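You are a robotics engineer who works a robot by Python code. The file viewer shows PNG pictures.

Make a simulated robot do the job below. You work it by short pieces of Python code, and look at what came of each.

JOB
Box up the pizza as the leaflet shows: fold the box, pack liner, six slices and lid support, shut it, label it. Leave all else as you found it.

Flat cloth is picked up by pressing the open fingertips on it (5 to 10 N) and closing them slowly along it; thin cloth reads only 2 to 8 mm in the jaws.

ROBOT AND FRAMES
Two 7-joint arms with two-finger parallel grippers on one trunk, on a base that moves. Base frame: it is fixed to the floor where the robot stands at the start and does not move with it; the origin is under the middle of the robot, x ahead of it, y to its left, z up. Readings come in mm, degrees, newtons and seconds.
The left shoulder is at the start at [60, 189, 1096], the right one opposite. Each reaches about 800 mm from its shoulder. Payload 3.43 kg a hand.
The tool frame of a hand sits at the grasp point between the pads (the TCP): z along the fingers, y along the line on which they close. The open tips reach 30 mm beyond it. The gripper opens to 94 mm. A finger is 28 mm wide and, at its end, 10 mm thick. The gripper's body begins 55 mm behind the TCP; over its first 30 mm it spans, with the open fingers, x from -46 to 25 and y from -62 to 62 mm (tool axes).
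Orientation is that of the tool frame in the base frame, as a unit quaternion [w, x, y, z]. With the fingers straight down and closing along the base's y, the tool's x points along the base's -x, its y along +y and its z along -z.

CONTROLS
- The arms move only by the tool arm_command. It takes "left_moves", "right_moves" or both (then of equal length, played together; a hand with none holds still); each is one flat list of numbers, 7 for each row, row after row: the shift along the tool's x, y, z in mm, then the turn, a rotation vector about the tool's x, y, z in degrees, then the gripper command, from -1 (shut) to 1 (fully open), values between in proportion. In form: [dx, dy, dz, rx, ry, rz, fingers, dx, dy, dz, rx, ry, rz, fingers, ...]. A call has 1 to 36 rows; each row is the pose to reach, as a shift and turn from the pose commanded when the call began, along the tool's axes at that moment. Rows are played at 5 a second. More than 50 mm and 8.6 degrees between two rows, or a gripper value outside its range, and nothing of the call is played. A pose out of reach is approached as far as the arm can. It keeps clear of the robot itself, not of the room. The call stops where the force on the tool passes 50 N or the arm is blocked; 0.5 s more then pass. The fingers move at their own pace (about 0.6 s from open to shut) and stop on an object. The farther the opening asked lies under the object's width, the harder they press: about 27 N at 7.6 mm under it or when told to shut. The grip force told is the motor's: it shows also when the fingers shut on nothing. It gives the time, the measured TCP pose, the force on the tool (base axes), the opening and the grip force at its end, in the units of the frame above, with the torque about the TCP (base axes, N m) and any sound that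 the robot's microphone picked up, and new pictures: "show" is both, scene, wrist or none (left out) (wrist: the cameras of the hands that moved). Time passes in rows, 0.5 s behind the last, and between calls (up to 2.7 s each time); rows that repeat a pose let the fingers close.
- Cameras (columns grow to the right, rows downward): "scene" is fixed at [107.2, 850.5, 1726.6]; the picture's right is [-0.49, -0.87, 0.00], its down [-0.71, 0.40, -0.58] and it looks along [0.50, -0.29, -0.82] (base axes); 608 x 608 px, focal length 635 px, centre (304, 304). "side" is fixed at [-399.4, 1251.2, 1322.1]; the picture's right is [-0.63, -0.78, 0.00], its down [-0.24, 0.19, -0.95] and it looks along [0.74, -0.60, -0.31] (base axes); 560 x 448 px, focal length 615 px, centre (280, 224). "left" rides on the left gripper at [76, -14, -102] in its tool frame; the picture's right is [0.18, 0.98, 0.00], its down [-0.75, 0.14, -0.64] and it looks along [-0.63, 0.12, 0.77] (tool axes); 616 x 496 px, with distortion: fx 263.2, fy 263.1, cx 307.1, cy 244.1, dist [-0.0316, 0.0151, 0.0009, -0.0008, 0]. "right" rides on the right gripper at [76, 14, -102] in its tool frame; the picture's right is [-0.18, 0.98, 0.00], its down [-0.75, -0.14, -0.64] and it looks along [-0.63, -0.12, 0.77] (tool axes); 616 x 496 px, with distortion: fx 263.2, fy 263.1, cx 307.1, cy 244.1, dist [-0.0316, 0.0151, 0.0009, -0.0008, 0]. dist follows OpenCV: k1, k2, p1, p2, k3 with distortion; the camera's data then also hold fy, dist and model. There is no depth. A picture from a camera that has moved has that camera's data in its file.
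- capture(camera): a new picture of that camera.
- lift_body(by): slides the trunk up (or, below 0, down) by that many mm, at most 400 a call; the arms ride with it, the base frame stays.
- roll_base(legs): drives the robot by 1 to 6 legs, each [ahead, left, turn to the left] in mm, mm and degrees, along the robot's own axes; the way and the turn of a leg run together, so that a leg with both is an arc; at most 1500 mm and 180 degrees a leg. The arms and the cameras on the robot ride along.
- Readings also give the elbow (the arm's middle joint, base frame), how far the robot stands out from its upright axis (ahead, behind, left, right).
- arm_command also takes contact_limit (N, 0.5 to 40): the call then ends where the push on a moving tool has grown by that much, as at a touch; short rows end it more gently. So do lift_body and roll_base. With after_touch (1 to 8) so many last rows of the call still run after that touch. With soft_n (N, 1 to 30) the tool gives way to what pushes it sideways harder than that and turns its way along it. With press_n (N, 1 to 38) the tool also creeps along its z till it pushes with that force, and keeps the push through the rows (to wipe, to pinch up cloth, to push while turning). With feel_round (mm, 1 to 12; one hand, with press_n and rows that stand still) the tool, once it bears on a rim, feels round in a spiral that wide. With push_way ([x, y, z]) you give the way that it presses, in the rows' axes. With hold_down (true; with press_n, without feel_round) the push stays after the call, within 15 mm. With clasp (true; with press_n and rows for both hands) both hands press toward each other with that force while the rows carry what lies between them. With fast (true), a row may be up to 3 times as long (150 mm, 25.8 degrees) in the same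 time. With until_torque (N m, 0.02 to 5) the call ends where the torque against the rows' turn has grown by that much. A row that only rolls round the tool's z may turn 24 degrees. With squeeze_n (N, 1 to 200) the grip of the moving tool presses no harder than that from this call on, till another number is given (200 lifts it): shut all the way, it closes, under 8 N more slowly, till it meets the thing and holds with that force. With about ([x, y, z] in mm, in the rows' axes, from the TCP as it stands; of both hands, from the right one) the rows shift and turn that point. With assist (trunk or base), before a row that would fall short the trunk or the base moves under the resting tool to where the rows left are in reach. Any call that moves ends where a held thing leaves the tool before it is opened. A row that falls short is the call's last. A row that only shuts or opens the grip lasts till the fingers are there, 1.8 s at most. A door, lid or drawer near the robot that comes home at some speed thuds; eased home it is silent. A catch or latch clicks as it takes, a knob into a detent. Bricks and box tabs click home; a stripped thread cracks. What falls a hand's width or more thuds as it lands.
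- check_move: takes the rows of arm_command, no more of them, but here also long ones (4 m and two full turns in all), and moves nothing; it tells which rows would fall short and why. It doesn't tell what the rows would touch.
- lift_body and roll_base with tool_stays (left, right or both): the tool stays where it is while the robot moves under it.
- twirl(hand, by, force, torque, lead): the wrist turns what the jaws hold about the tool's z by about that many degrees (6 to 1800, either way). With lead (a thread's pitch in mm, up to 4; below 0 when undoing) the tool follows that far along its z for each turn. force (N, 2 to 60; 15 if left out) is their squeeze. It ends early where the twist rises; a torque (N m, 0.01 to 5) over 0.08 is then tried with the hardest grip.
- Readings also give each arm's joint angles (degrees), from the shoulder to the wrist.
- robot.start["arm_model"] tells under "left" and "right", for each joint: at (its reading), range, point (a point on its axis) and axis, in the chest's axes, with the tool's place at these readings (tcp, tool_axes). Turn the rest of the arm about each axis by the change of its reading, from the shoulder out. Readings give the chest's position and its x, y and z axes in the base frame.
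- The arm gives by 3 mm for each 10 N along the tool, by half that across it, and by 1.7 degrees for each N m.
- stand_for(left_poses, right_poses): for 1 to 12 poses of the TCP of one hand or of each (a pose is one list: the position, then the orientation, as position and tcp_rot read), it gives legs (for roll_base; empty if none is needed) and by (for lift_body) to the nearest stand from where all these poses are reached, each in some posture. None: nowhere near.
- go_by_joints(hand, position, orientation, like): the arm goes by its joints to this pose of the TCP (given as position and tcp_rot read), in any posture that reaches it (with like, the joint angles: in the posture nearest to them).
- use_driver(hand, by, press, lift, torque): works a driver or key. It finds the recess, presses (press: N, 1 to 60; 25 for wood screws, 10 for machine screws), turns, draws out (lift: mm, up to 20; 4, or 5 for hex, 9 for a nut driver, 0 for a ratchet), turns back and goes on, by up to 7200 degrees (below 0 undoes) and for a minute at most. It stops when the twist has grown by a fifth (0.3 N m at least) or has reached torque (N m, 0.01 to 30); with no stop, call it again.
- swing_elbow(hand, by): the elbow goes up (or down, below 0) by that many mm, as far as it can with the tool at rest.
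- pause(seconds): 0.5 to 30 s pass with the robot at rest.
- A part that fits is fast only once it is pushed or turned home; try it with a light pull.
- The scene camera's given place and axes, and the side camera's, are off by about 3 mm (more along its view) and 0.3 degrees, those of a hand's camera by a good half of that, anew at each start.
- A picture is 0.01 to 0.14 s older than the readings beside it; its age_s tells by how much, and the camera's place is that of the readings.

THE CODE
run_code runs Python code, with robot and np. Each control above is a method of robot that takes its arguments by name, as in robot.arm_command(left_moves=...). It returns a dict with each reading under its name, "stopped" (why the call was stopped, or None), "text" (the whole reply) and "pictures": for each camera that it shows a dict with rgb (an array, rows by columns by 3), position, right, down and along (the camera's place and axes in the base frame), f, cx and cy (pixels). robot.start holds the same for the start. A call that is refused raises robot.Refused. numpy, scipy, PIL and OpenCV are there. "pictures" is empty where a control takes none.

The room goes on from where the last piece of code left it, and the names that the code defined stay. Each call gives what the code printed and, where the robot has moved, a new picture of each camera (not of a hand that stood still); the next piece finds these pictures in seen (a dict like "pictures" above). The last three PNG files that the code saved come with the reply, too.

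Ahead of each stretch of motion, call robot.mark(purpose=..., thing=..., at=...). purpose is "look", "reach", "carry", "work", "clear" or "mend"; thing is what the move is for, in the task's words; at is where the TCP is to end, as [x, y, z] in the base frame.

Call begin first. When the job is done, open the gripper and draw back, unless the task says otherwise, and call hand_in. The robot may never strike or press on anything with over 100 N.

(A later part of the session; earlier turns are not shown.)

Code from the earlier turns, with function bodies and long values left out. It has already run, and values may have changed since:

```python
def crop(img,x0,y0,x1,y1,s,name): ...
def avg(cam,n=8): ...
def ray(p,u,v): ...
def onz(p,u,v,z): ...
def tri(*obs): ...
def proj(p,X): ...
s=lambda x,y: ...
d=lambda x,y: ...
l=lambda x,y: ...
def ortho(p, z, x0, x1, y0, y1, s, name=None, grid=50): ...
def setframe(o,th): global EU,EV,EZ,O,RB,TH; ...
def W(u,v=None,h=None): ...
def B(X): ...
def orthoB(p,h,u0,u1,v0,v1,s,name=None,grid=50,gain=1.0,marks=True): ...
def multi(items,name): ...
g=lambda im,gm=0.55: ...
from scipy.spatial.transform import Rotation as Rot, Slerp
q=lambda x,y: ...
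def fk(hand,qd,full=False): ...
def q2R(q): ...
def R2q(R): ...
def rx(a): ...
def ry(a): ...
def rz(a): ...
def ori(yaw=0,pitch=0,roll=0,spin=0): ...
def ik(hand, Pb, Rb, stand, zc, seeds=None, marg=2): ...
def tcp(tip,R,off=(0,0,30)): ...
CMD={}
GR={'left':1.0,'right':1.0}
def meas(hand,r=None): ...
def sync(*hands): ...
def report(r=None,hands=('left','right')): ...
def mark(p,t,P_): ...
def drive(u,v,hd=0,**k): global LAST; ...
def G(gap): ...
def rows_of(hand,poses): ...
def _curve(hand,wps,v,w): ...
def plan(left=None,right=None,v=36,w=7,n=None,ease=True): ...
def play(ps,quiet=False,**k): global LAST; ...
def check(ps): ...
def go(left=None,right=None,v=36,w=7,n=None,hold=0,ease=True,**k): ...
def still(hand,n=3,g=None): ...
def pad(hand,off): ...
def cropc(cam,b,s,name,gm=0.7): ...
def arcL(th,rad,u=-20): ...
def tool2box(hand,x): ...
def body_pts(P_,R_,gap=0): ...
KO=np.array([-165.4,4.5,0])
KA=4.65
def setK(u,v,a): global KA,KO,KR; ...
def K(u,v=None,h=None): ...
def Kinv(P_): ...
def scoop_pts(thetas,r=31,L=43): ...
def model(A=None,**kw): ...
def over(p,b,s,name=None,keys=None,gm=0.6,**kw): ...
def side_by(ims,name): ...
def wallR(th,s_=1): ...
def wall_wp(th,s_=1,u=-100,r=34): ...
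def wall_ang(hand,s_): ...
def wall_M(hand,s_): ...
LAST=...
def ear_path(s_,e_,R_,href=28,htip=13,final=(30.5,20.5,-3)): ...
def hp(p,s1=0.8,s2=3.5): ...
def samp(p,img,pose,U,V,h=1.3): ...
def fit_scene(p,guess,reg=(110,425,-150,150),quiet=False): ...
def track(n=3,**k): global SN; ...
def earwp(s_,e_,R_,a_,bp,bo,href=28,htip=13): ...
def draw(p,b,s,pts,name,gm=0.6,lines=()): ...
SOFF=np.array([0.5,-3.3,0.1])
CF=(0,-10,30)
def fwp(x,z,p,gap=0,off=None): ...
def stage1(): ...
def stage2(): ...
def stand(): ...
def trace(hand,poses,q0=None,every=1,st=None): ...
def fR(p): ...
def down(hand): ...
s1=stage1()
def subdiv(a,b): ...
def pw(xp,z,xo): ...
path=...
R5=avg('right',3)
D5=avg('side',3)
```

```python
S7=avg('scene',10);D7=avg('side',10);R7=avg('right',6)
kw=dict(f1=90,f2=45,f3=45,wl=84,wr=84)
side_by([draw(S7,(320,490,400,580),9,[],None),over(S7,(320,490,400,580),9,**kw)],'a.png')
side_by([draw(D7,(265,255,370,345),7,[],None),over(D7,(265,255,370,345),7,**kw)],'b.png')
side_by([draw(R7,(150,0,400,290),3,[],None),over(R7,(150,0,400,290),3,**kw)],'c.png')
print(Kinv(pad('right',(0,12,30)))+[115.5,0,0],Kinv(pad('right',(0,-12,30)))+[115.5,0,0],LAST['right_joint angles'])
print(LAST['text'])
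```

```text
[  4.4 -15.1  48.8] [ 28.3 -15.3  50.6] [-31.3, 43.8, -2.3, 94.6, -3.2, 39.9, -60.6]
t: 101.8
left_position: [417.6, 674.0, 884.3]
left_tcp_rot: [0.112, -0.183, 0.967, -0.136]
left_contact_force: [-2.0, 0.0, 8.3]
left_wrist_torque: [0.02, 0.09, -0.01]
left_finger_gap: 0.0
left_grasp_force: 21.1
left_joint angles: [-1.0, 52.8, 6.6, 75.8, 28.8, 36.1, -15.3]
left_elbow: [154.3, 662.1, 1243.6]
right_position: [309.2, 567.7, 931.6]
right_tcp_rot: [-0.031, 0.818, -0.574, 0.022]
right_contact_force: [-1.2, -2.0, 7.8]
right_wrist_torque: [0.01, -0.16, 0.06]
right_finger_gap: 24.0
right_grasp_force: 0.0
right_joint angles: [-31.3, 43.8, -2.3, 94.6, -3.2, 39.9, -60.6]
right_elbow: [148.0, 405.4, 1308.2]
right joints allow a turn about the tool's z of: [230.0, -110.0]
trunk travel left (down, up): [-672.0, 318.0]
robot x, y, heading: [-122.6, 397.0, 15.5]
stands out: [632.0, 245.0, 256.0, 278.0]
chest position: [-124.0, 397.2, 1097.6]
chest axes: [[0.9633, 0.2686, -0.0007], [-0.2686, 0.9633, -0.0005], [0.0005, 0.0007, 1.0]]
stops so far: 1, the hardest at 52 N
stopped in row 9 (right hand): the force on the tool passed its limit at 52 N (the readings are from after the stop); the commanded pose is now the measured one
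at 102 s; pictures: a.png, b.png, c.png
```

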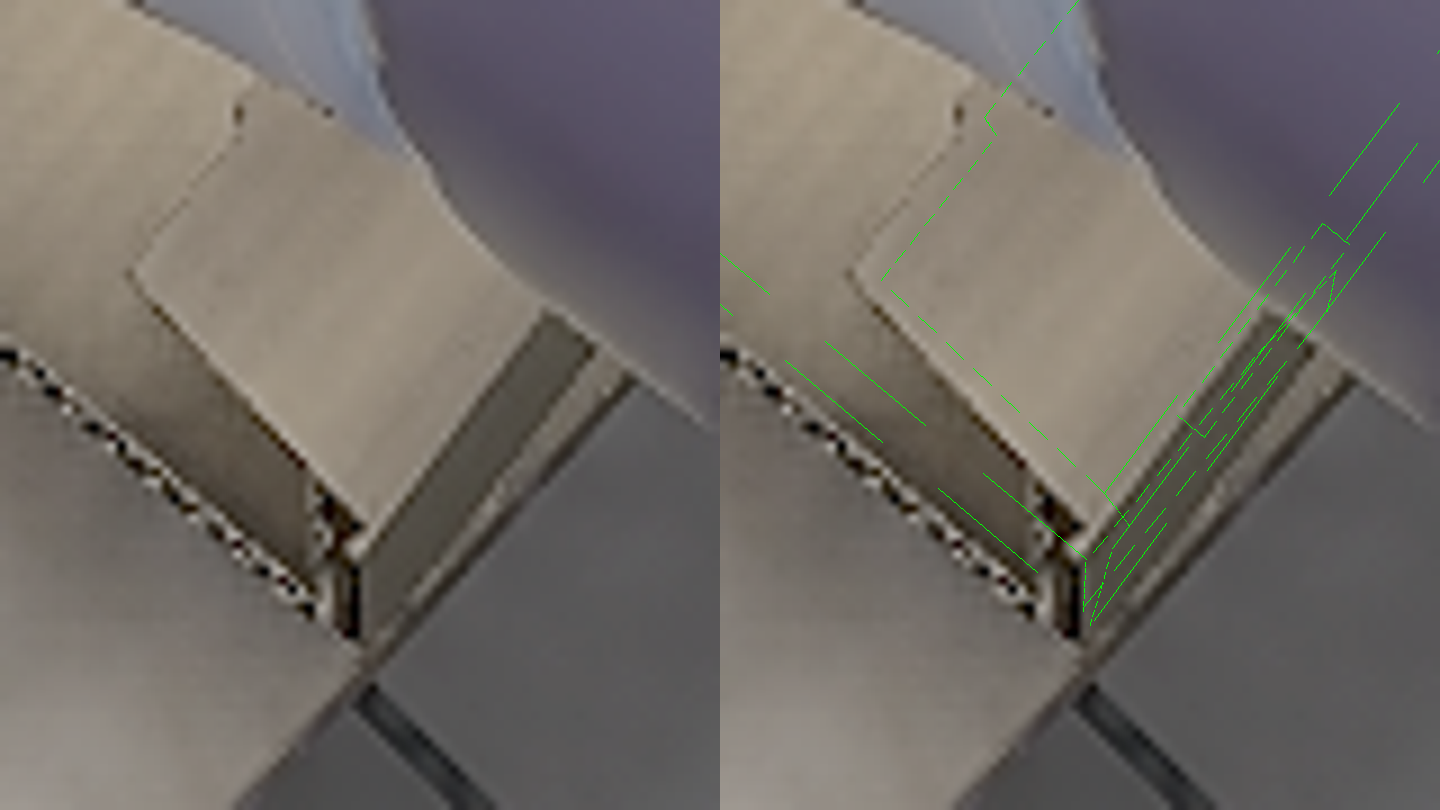

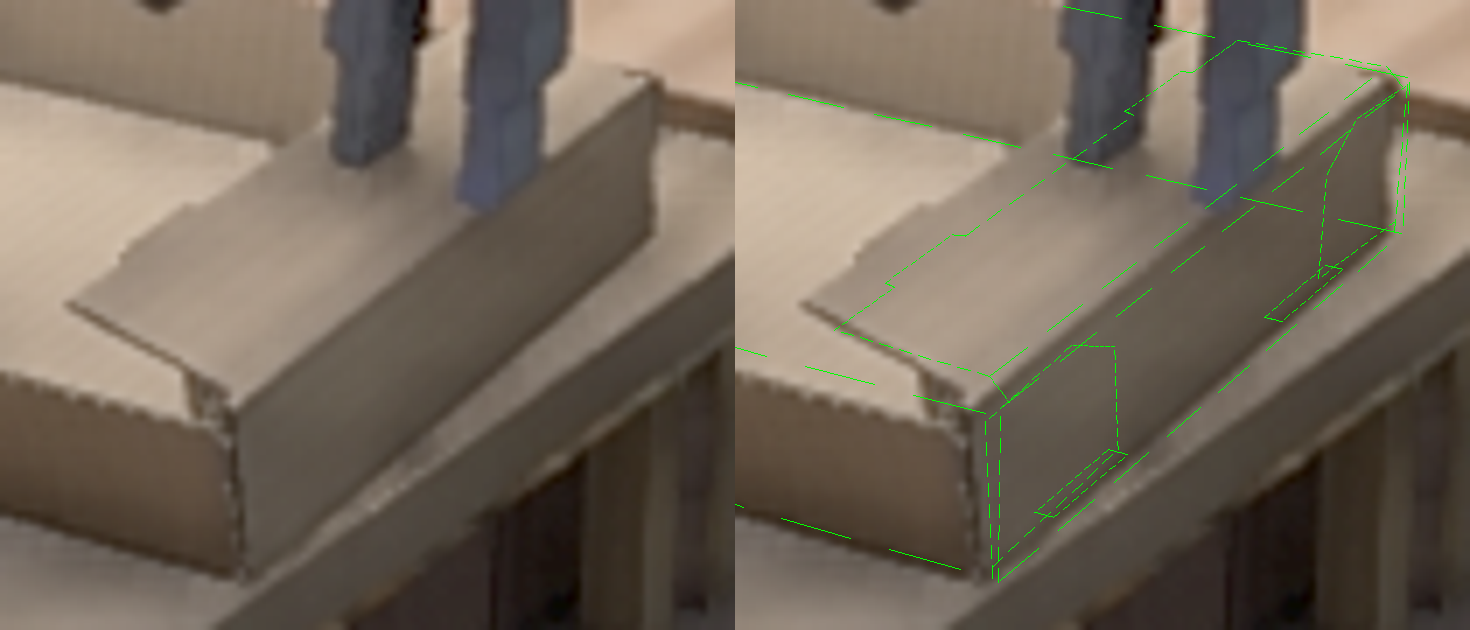

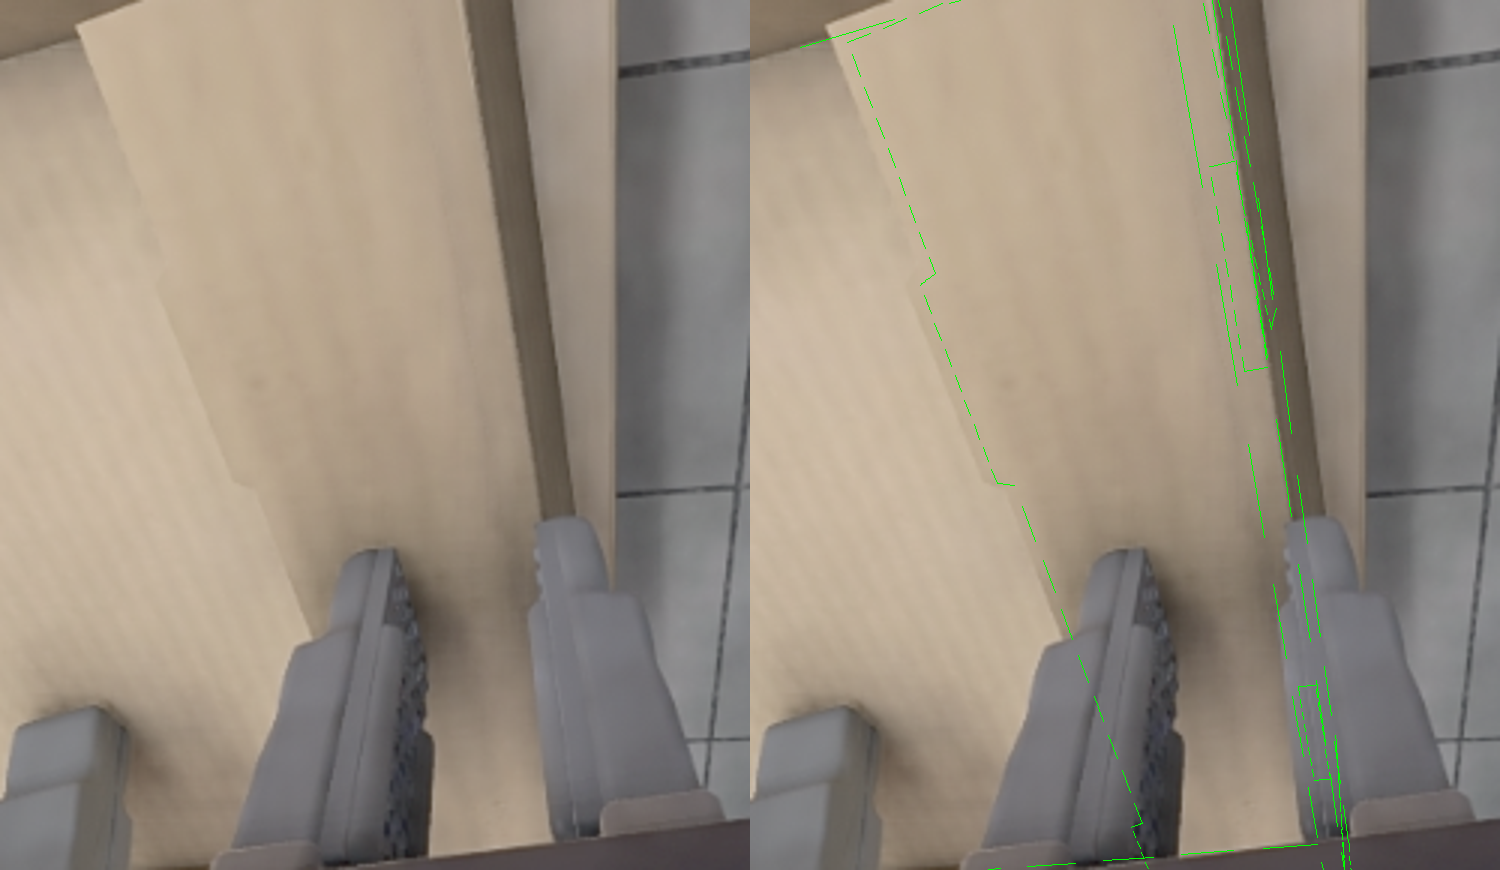

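```python
sv=(KO[0],KO[1],KA); setK(*(np.array(sv)-SOFF))
side_by([over(S7,(320,490,400,580),6,keys=['wl','efl','f1','f2','f3'],wl=w_,efl=e_,f1=93,f2=72,f3=5) for w_,e_ in ((82,110),(82,125),(84,140))],'a.png')
setK(*sv)
R_lw=KR@ori(roll=-12,spin=-90); Rm=KR@ori(pitch=5,roll=-15,spin=-45)
P0,R0=meas('left'); F=R0.T@RB.T@np.array(LAST['left_contact_force']); CMD['left']=(P0-R0@(F*[.15,.15,.3]),R0)
CI=(-14,0,30)
Rr=fR(0); cr=CMD['right'][0]+CMD['right'][1]@[0,-12,30]
psB=plan(left=[(CMD['left'][0]+[0,0,30],R0,-1,1.5),(tcp(K(25,70,66),Rm),Rm,-1,5.5),(tcp(K(-30,128,60),R_lw,CI),R_lw,-1,5.5),(tcp(K(-40,127,28),R_lw,CI),R_lw,-1,2)],
         right=[(tcp(cr+[0,0,-3],Rr,(0,-12,30)),Rr,GR['right'],5),(tcp(cr+[0,0,-3],Rr,(0,-12,30)),Rr,GR['right'],9.5)])
print(len(psB['left']),check(psB),(GR['right']+1)*47); trace('left',psB['left'],every=3)
for p_ in psB['left']: print(Kinv(p_[0]+p_[1]@[0,0,30]),Kinv(p_[0]+p_[1]@[76,-14,-102]))
```

```text
16 every row is in reach 15.0
0 0.0 [ -1.  48.  15.  70.  27.  38. -13.] dq 8
3 0.0 [ -0.  45.  15.  68.  23.  45. -25.] dq 7
6 0.0 [  1.  42.  15.  69.  20.  49. -48.] dq 8
9 0.0 [  5.  40.  15.  73.  19.  51. -75.] dq 10
12 0.0 [   9.   37.   15.   80.   16.   50. -102.] dq 8
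15 0.0 [   9.   39.   15.   85.   18.   44. -107.] dq 2
[42.9 37.2 15.2] [-54.9  60.3 130.6]
[42.8 37.2 32.1] [-54.9  60.6 147.4]
[41.6 38.9 41.8] [-55.1  72.3 155.5]
[39.3 43.  50.3] [-55.   86.3 162.7]
[36.2 49.1 57.4] [-54.5 101.8 168.7]
[32.3 56.4 62.5] [-53.4 118.1 173.2]
[28.1 64.4 65.4] [-51.6 134.2 175.8]
[23.3 72.7 66. ] [-48.9 150.3 176.2]
[15.5 85.3 65.5] [-47.6 170.5 175.7]
[  5.1 101.3  64.5] [-47.9 192.9 175. ]
[ -6.5 117.9  63. ] [-48.6 214.3 174. ]
[-17.6 131.9  61. ] [-48.4 231.7 172.8]
[-27.  140.5  58.4] [-45.9 242.  171.2]
[-33.3 141.9  52.3] [-47.3 243.7 165.6]
[-38.1 141.6  35. ] [-52.1 243.4 148.3]
[-40.  140.7  25.1] [-54.  242.5 138.4]
at 102 s; pictures: scene, side, a.png
```

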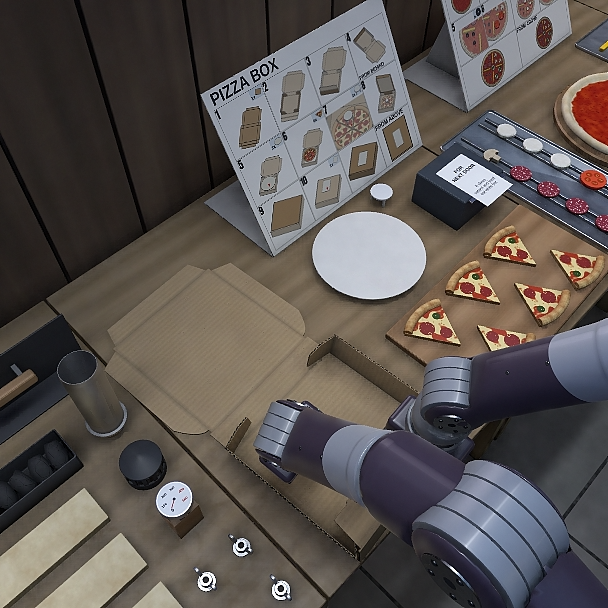

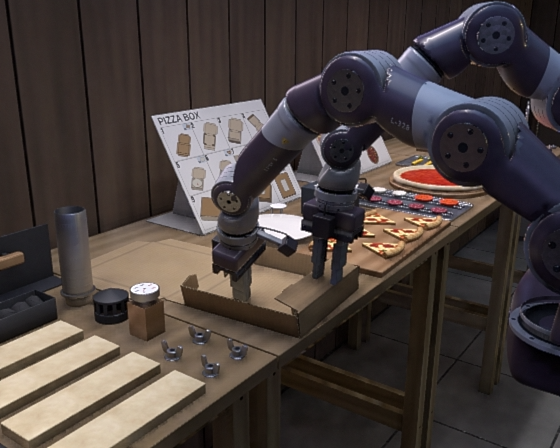

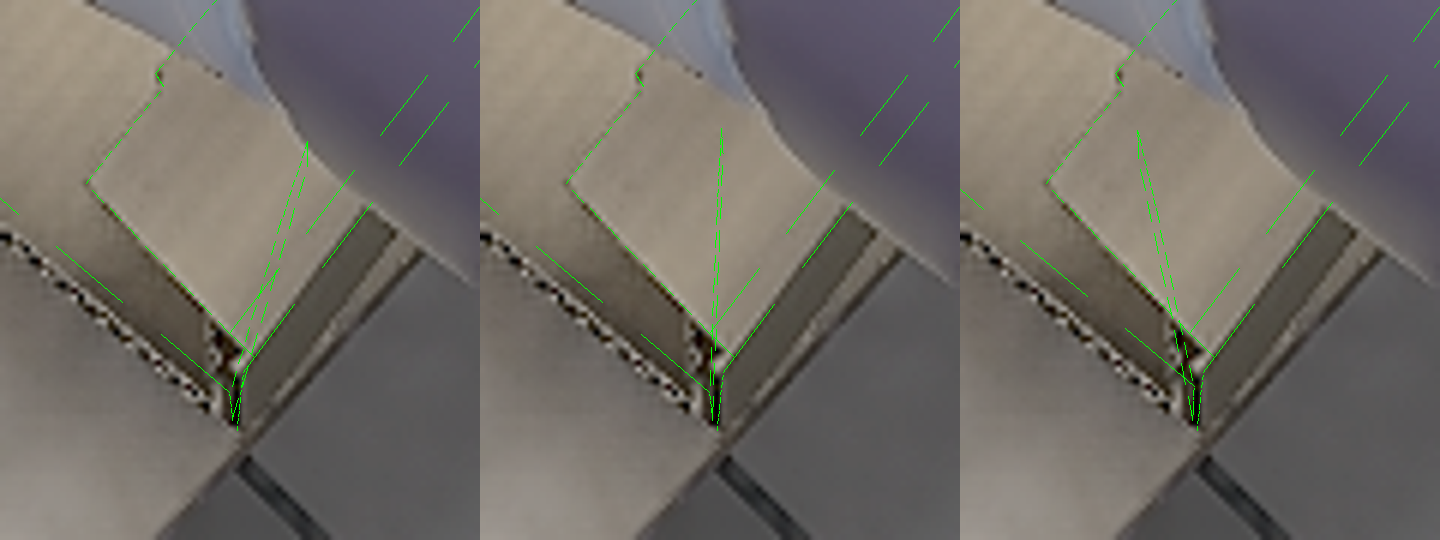

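```python
GR['right']=G(24); psB['right']=[(a,b,G(24)) for a,b,_ in psB['right']]
mark('mend','left side wall and its front ear',psB['left'][-1][0])
r=play(psB); track(); print(Kinv(pad('right',(0,-12,30)))+[115.5,0,0],Kinv(pad('left',CI)))
Sp=SN
```

```text
t 105.7 stopped: None ["left joints allow a turn about the tool's z of: [60.0, -280.0]", "right joints allow a turn about the tool's z of: [230.0, -100.0]", 'stops so far: 1, the hardest at 52 N']
  left tcp [-174.   136.6   52. ] tip [-173.4  130.3   22.7] z [0.02, -0.21, -0.98] F [ 0.4  0.1 -0.3] T [-0.05, -0.01, 0.0] gap 0.0 grip 21.4 | cmd-meas [ 1.1 -1.1  2.4] 0.2
  right tcp [-218.1  -31.4   80. ] tip [-218.2  -31.1   50. ] z [-0.0, 0.01, -1.0] F [-0.3 -1.5 14.1] T [-0.06, -0.29, -0.02] gap 24.0 grip 0.0 | cmd-meas [ 0.6  0.5 -4.8] 0.6
scene fit [-120.81, -3.91, 4.84] 0.62
[ 27.9 -15.4  50. ] [-41.1 127.9  25.6]
at 106 s; pictures: scene, right, left, side
```

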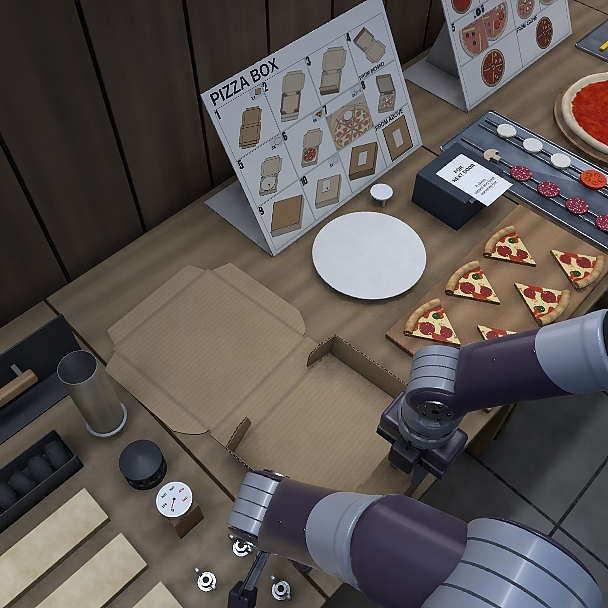

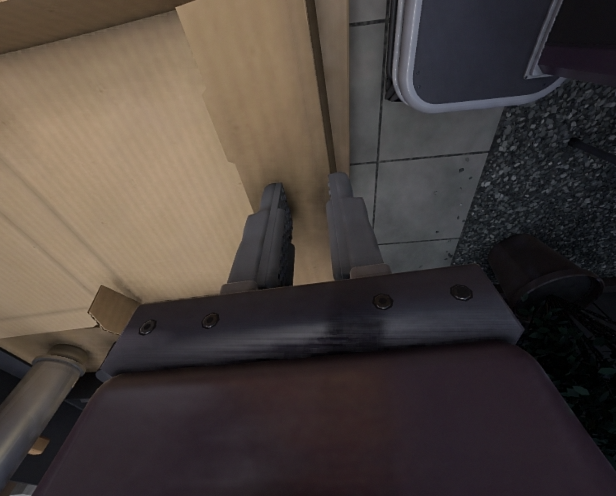

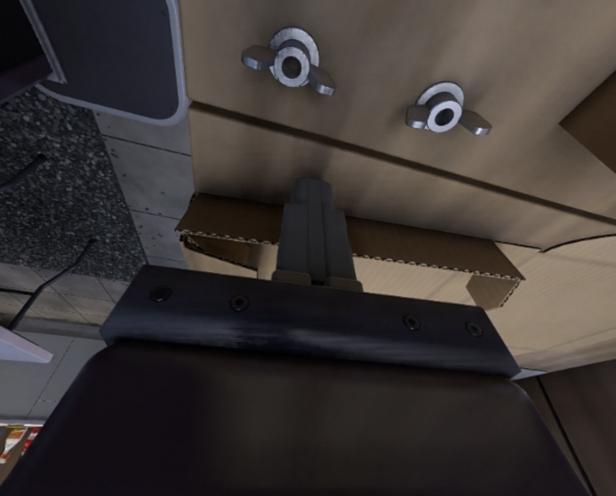

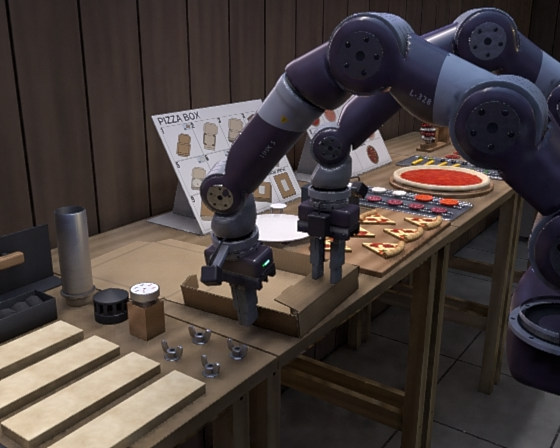

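```python
La=avg('left',4)
R_lw=KR@ori(roll=-12,spin=-90)
mark('mend','left side wall and its front ear',tcp(K(-40,111,28),R_lw,CI))
r=play({'left':[(tcp(K(-40,v_,28),R_lw,CI),R_lw,-1) for v_ in (122,117,113,110.5)]})
print(Kinv(pad('right',(0,-12,30)))+[115.5,0,0],Kinv(pad('left',CI)))
Lb=avg('left',4);D5=avg('side',4);track()
side_by([draw(La,(160,180,300,300),5,[],None),draw(Lb,(160,160,300,280),5,[],None)],'a.png')
side_by([draw(D5,(265,255,370,345),7,[],None),over(Lb,(160,160,300,280),5,wl=90,efl=90,f1=93,f2=75,f3=5)],'b.png')
```

```text
t 106.9 stopped: None ["left joints allow a turn about the tool's z of: [60.0, -270.0]", 'stops so far: 1, the hardest at 52 N']
  left tcp [-172.   122.9   52.6] tip [-171.3  116.9   23.2] z [0.02, -0.2, -0.98] F [ 0.2 10.3  1.9] T [0.23, 0.04, 0.03] gap 0.0 grip 21.4 | cmd-meas [ 0.6 -3.6  1.8] 0.5
  right tcp [-216.9  -31.7   78.2] tip [-217.1  -31.7   48.2] z [-0.01, 0.0, -1.0] F [ 0.4 -5.3 13.8] T [-0.16, -0.27, -0.12] gap 24.0 grip 0.0 | cmd-meas [-0.6  0.8 -3. ] 0.6
[ 28.9 -16.1  48.1] [-40.1 114.3  26.1]
scene fit [-120.68, -6.94, 4.23] 0.62
at 107 s; pictures: scene, left, side, a.png, b.png
```

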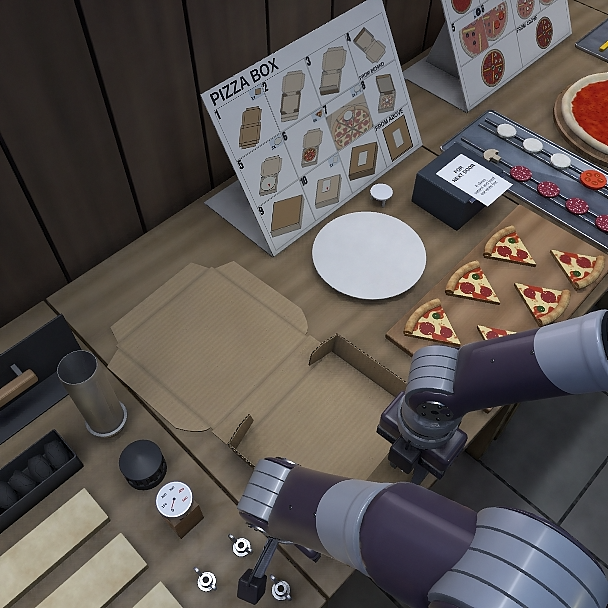

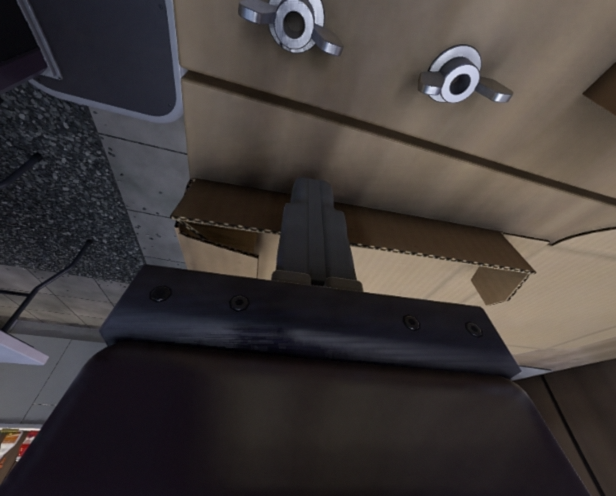

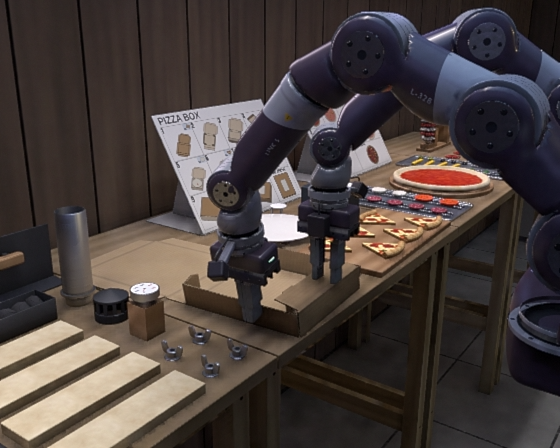

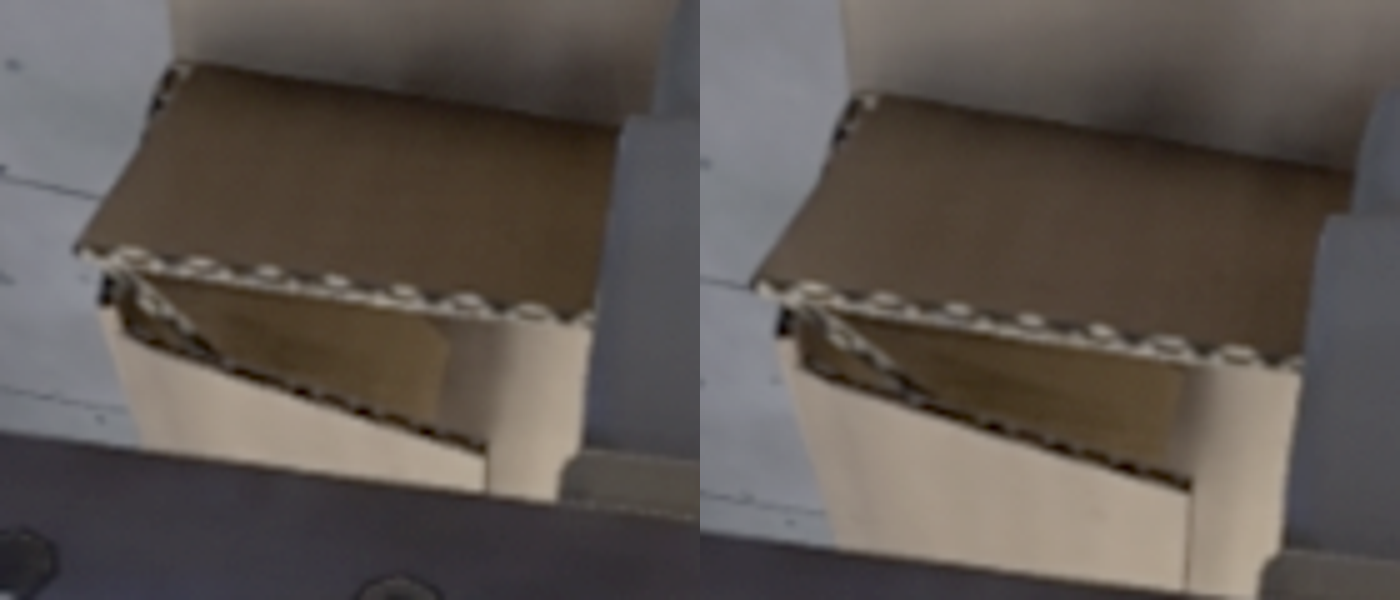

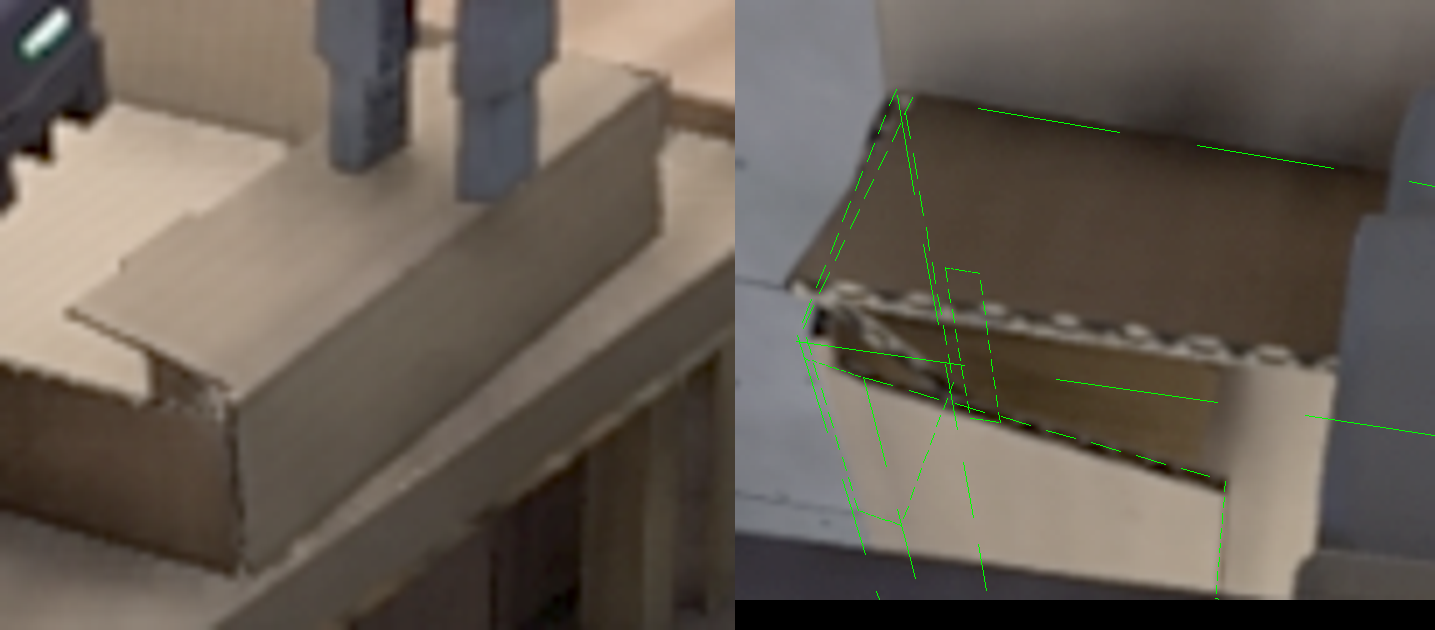

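```python
P0,R0=CMD['right']; Pl,Rl=CMD['left']
dr=KR@np.array([-4.5,0,4.])
mark('mend','left front ear',P0+dr)
r=play({'right':[(P0+dr*s_,R0,G(24)) for s_ in (.35,.7,1,1)],'left':[(Pl+KR@np.array([0,d_,0]),Rl,-1) for d_ in (0.5,0.5,-0.5,-2)]})
track();print(Kinv(pad('right',(0,-12,30)))+[115.5,0,0],Kinv(pad('left',CI)))
Lb=avg('left',4);D5=avg('side',4)
side_by([draw(D5,(265,255,370,345),7,[],None),over(Lb,(160,160,300,280),5,wl=90,efl=90,f1=88,f2=75,f3=5)],'b.png')
```

```text
t 108.4 stopped: None ["left joints allow a turn about the tool's z of: [60.0, -270.0]", "right joints allow a turn about the tool's z of: [230.0, -100.0]", 'stops so far: 1, the hardest at 52 N']
  left tcp [-172.2  119.6   52.6] tip [-171.6  113.5   23.2] z [0.02, -0.2, -0.98] F [ 0.4  3.1 -0.6] T [0.1, 0.0, -0.02] gap 0.0 grip 21.1 | cmd-meas [ 0.9 -2.3  1.8] 0.1
  right tcp [-221.7  -32.5   80.9] tip [-222.1  -32.4   50.9] z [-0.01, 0.0, -1.0] F [ 0.2 -2.9  6.7] T [-0.06, -0.16, -0.1] gap 24.2 grip 0.0 | cmd-meas [-0.3  1.2 -1.7] 0.8
scene fit [-121.64, -9.72, 3.7] 0.6
[ 25.5 -12.5  50.8] [-41.7 115.9  26.1]
at 109 s; pictures: scene, right, left, side, b.png
```

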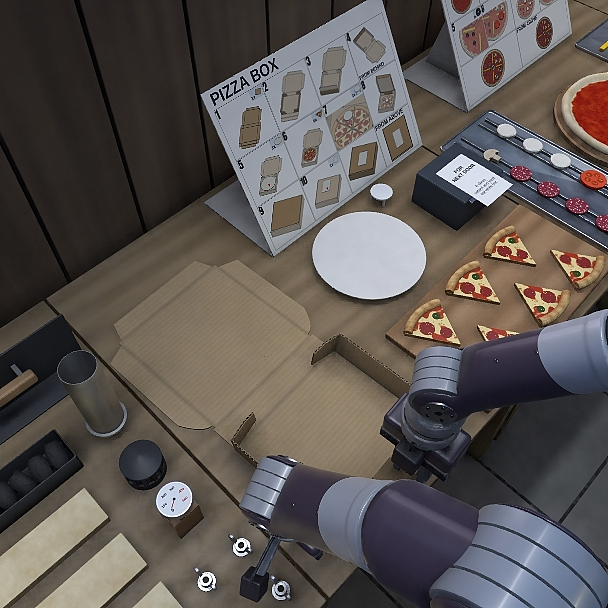

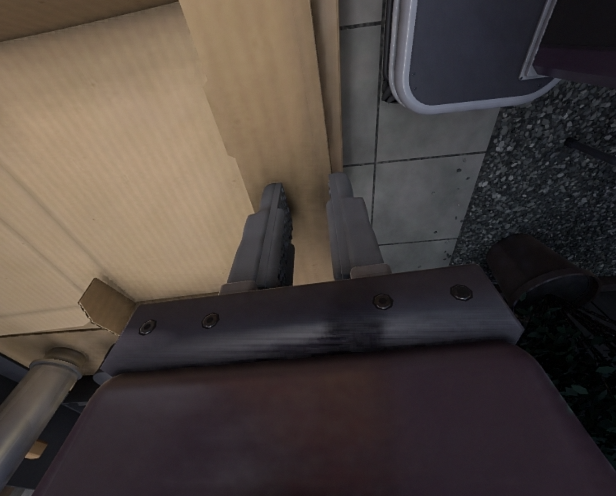

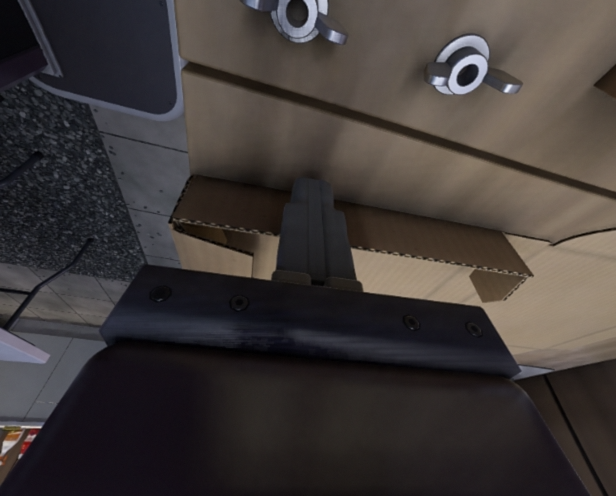

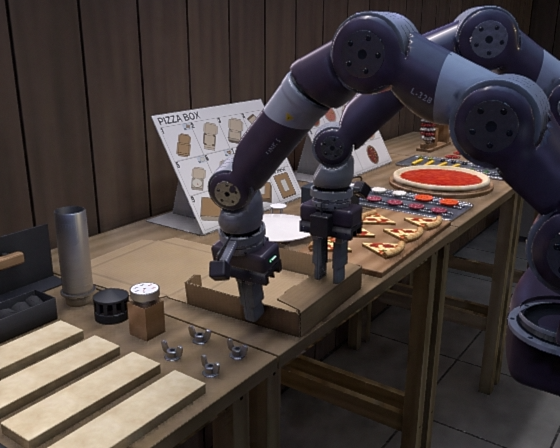

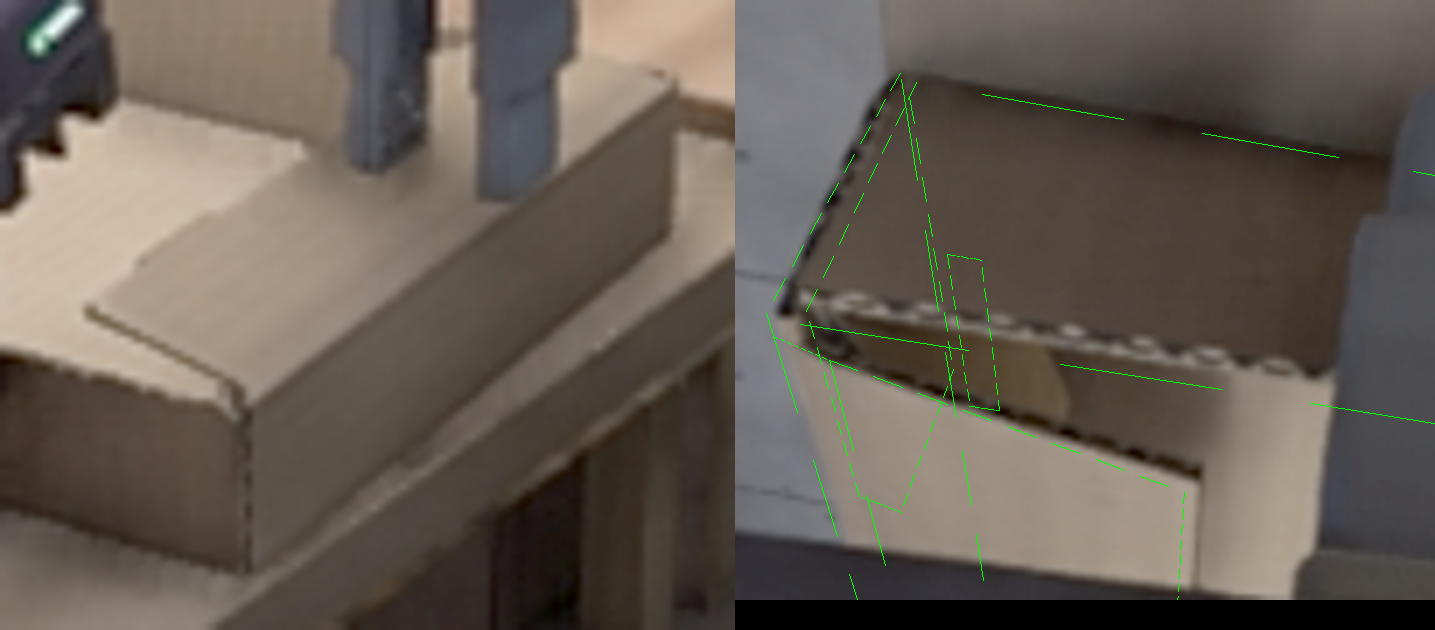

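```python
R_lw=KR@ori(roll=-12,spin=-90)
mark('mend','left side wall and its front ear',tcp(K(-86,109,37),R_lw,CI))
r=play({'left':[(tcp(K(*x),R_lw,CI),R_lw,-1) for x in ((-46,121,30),(-70,123,35),(-86,121,37),(-86,115,37),(-86,111.5,37),(-86,109.5,37))]})
track();print(Kinv(pad('right',(0,-12,30)))+[115.5,0,0],Kinv(pad('left',CI)))
Lb=avg('left',4);D5=avg('side',4)
side_by([draw(Lb,(200,160,400,300),3.5,[],None),over(Lb,(200,160,400,300),3.5,wl=90,efl=90,f1=88,f2=75,f3=5)],'b.png')
```

```text
t 110.2 stopped: None ["left joints allow a turn about the tool's z of: [60.0, -280.0]", 'stops so far: 1, the hardest at 52 N']
  left tcp [-217.1  111.8   59.8] tip [-216.5  105.7   30.4] z [0.02, -0.2, -0.98] F [0.  5.8 0.4] T [0.16, -0.01, 0.02] gap 0.0 grip 21.0 | cmd-meas [ 1.5 -1.4  3.6] 0.3
  right tcp [-222.   -32.6   80.6] tip [-222.5  -32.6   50.6] z [-0.01, 0.0, -1.0] F [-0.2 -4.3  4.9] T [-0.09, -0.11, -0.07] gap 23.8 grip 0.2 | cmd-meas [ 0.   1.3 -1.4] 0.9
scene fit [-121.61, -9.48, 3.64] 0.61
[ 25.1 -12.9  50.4] [-87.4 110.7  33.3]
at 110 s; pictures: scene, left, side, b.png
```

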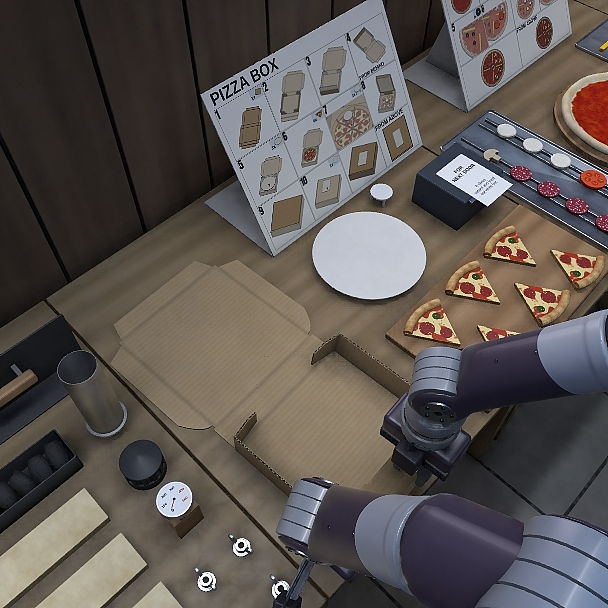

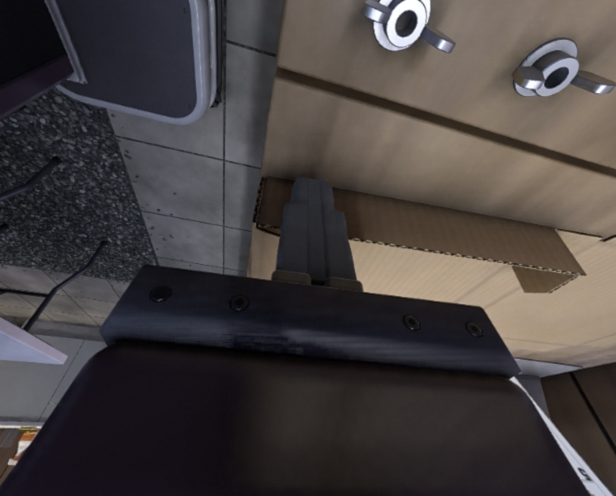

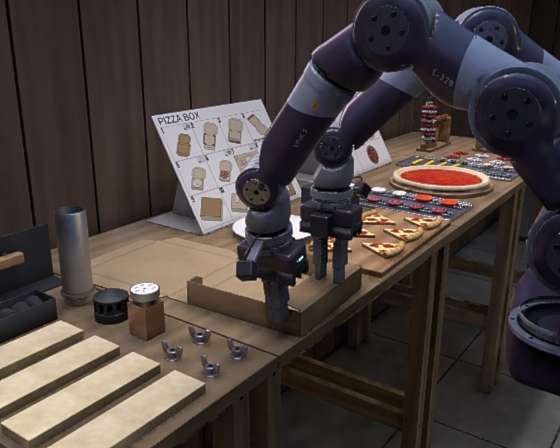

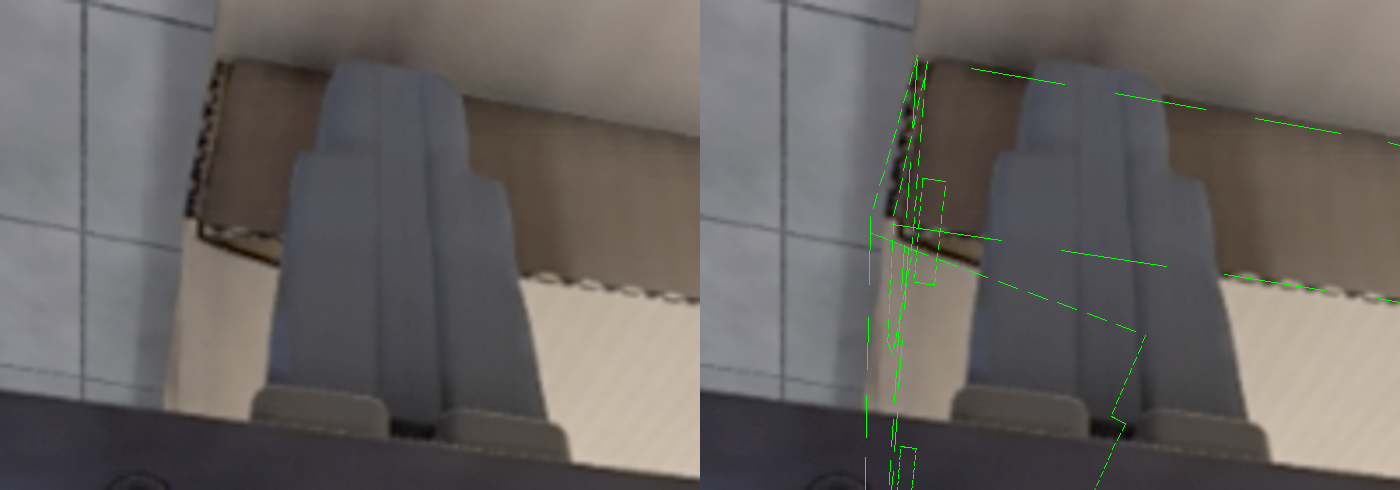

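```python
VF=-13
def pw(xp,z,xo): 
    gap=xp-xo; return fwp(xp,z,0,gap,(0,-gap/2,30))
path=[pw(25.5,49.3,-5),pw(26,49,-11),pw(26,46,-11),pw(26,43,-10),pw(26,40,-9),pw(26,37,-8),pw(25,34,-6)]
mark('work','fold the inner wall down to its slots',path[-1][0])
r=play({'right':path},contact_limit=7)
gp=r['right_finger_gap']; GR['right']=G(gp)
track();print(Kinv(pad('right',(0,-gp/2,30)))+[115.5,0,0],Kinv(pad('right',(0,gp/2,30)))+[115.5,0,0],Kinv(pad('left',CI)))
Lb=avg('left',4);D5=avg('side',4);R5=avg('right',4)
side_by([draw(Lb,(200,160,400,300),3.5,[],None),draw(R5,(150,0,400,290),2.4,[],None)],'b.png')
```

```text
t 111.7 stopped: stopped in row 5 (right hand): the force on the tool changed by as much as was asked; the commanded pose now lies on the row's line, as far along as the tool got ["right joints allow a turn about the tool's z of: [230.0, -110.0]", 'stops so far: 1, the hardest at 52 N', "stopped in row 5 (right hand): the force on the tool changed by as much as was asked; the commanded pose now lies on the row's line, as far along as the tool got"]
  left tcp [-217.3  112.2   60.8] tip [-216.8  106.1   31.4] z [0.02, -0.21, -0.98] F [-0.2  0.6  0.1] T [0.04, -0.03, 0.01] gap 0.0 grip 21.6 | cmd-meas [ 1.7 -1.8  2.6] 0.2
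  right tcp [-224.3  -32.1   82.1] tip [-224.2  -32.    52.1] z [0.0, 0.0, -1.0] F [ 1.4 -0.3  4.7] T [0.02, -0.17, -0.04] gap 35.3 grip 0.9 | cmd-meas [-0.2  0.  -1.4] 0.0
scene fit [-116.73, -9.86, 3.89] 0.6
[ 24.1 -11.3  52.1] [-11.2 -11.2  52.1] [-92.  112.3  34.3]
at 112 s; pictures: scene, right, side, b.png
```

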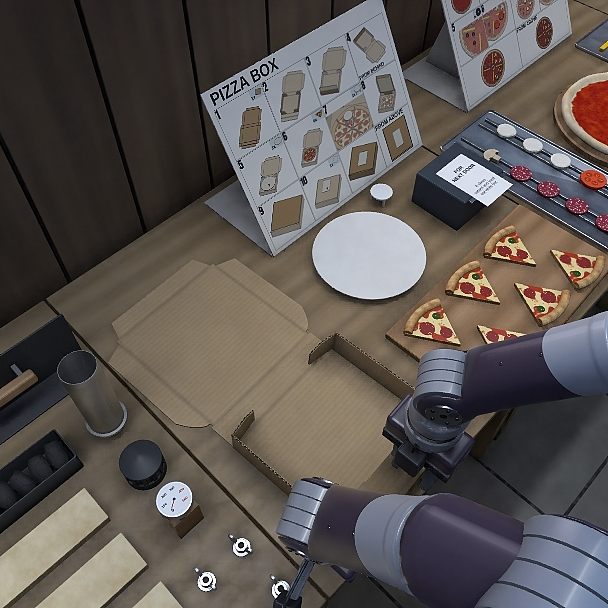

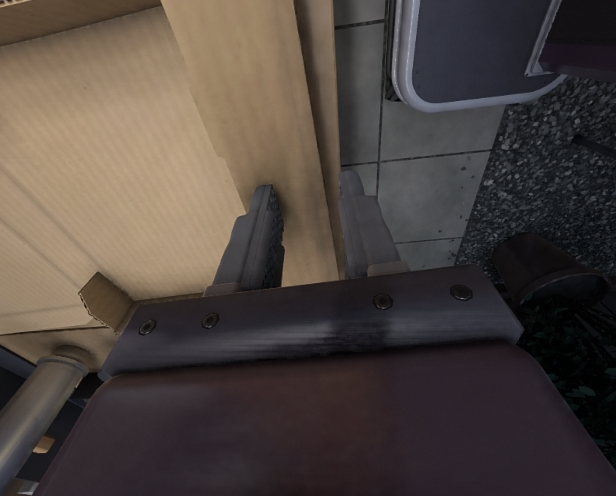

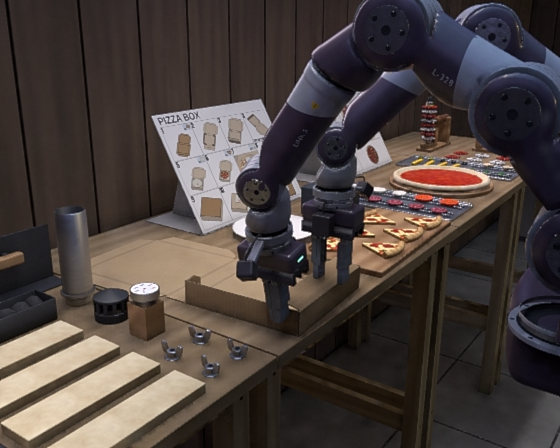

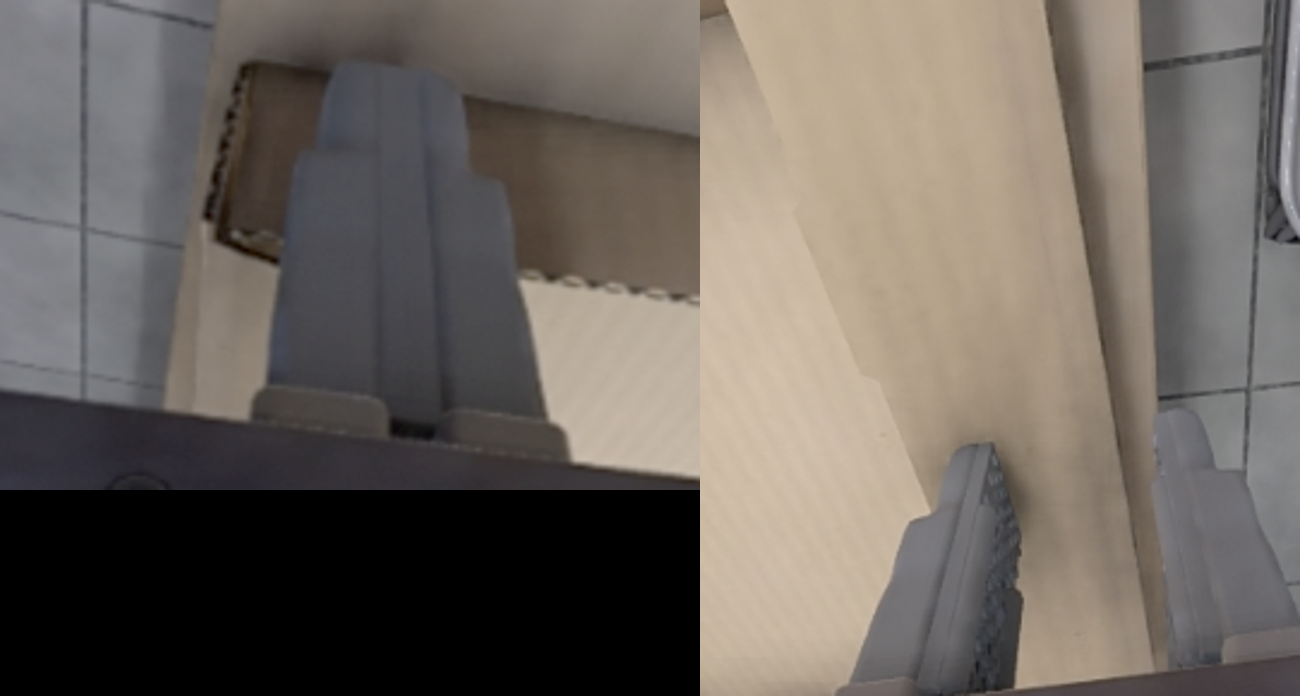

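```python
sync('left')
R_lw=KR@ori(roll=-12,spin=-90); R_rw=KR@ori(roll=12,spin=90); VL=72
def lw(xp,z,xo,v=None):
    gap=xp-xo; return (tcp(K(-115.5+xp,(VL if v is None else v)+14,z),R_lw,(14,gap/2,30)),R_lw,G(gap))
Pr,Rr=CMD['right']
psC=plan(left=[(tcp(K(-92,118,44),R_lw,CI),R_lw,-1,1),(tcp(K(-96,116,66),R_lw,CI),R_lw,-0.8,1.5),lw(27,62,-10,80)+(2,),lw(27,49,-10)+(2,),lw(27,49,-10)+(7.5,)],
         right=[(Pr,Rr,GR['right'],7),(Pr+[0,0,16],Rr,GR['right'],1.2),(tcp(K(-92,-124,64),R_rw,CI),R_rw,-1,3.8),(tcp(K(-86,-126,35),R_rw,CI),R_rw,-1,2)],ease=False)
print(len(psC['left']),check(psC))
mark('mend','inner wall and right side wall',psC['right'][-1][0])
r=play(psC); track()
gp=r['left_finger_gap']; print(Kinv(pad('left',(14,gp/2,30)))+[115.5,0,0],Kinv(pad('right',CI)))
Ra=avg('right',4);La=avg('left',4)
side_by([draw(Ra,(180,130,440,300),3,[],None),draw(La,(180,40,440,300),3,[],None)],'b.png')
```

```text
15 every row is in reach
t 115.1 stopped: None ["left joints allow a turn about the tool's z of: [70.0, -270.0]", "right joints allow a turn about the tool's z of: [270.0, -70.0]", 'stops so far: 1, the hardest at 52 N']
  left tcp [-226.9   55.6   83.3] tip [-226.4   49.5   53.9] z [0.02, -0.2, -0.98] F [0.4 0.7 3.6] T [0.05, -0.14, 0.02] gap 37.1 grip 0.4 | cmd-meas [-1.6  2.2 -2. ] 0.4
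  right tcp [-194.8 -166.2   59.2] tip [-195.4 -159.9   29.9] z [-0.02, 0.21, -0.98] F [ 0.6  0.4 -0.5] T [-0.01, 0.03, -0.01] gap 0.0 grip 21.4 | cmd-meas [2.9 1.4 2.2] 0.4
scene fit [-116.42, -10.6, 3.98] 0.6
[28.3 84.9 51.1] [ -89.7 -126.3   32.8]
at 115 s; pictures: scene, right, left, side, b.png
```

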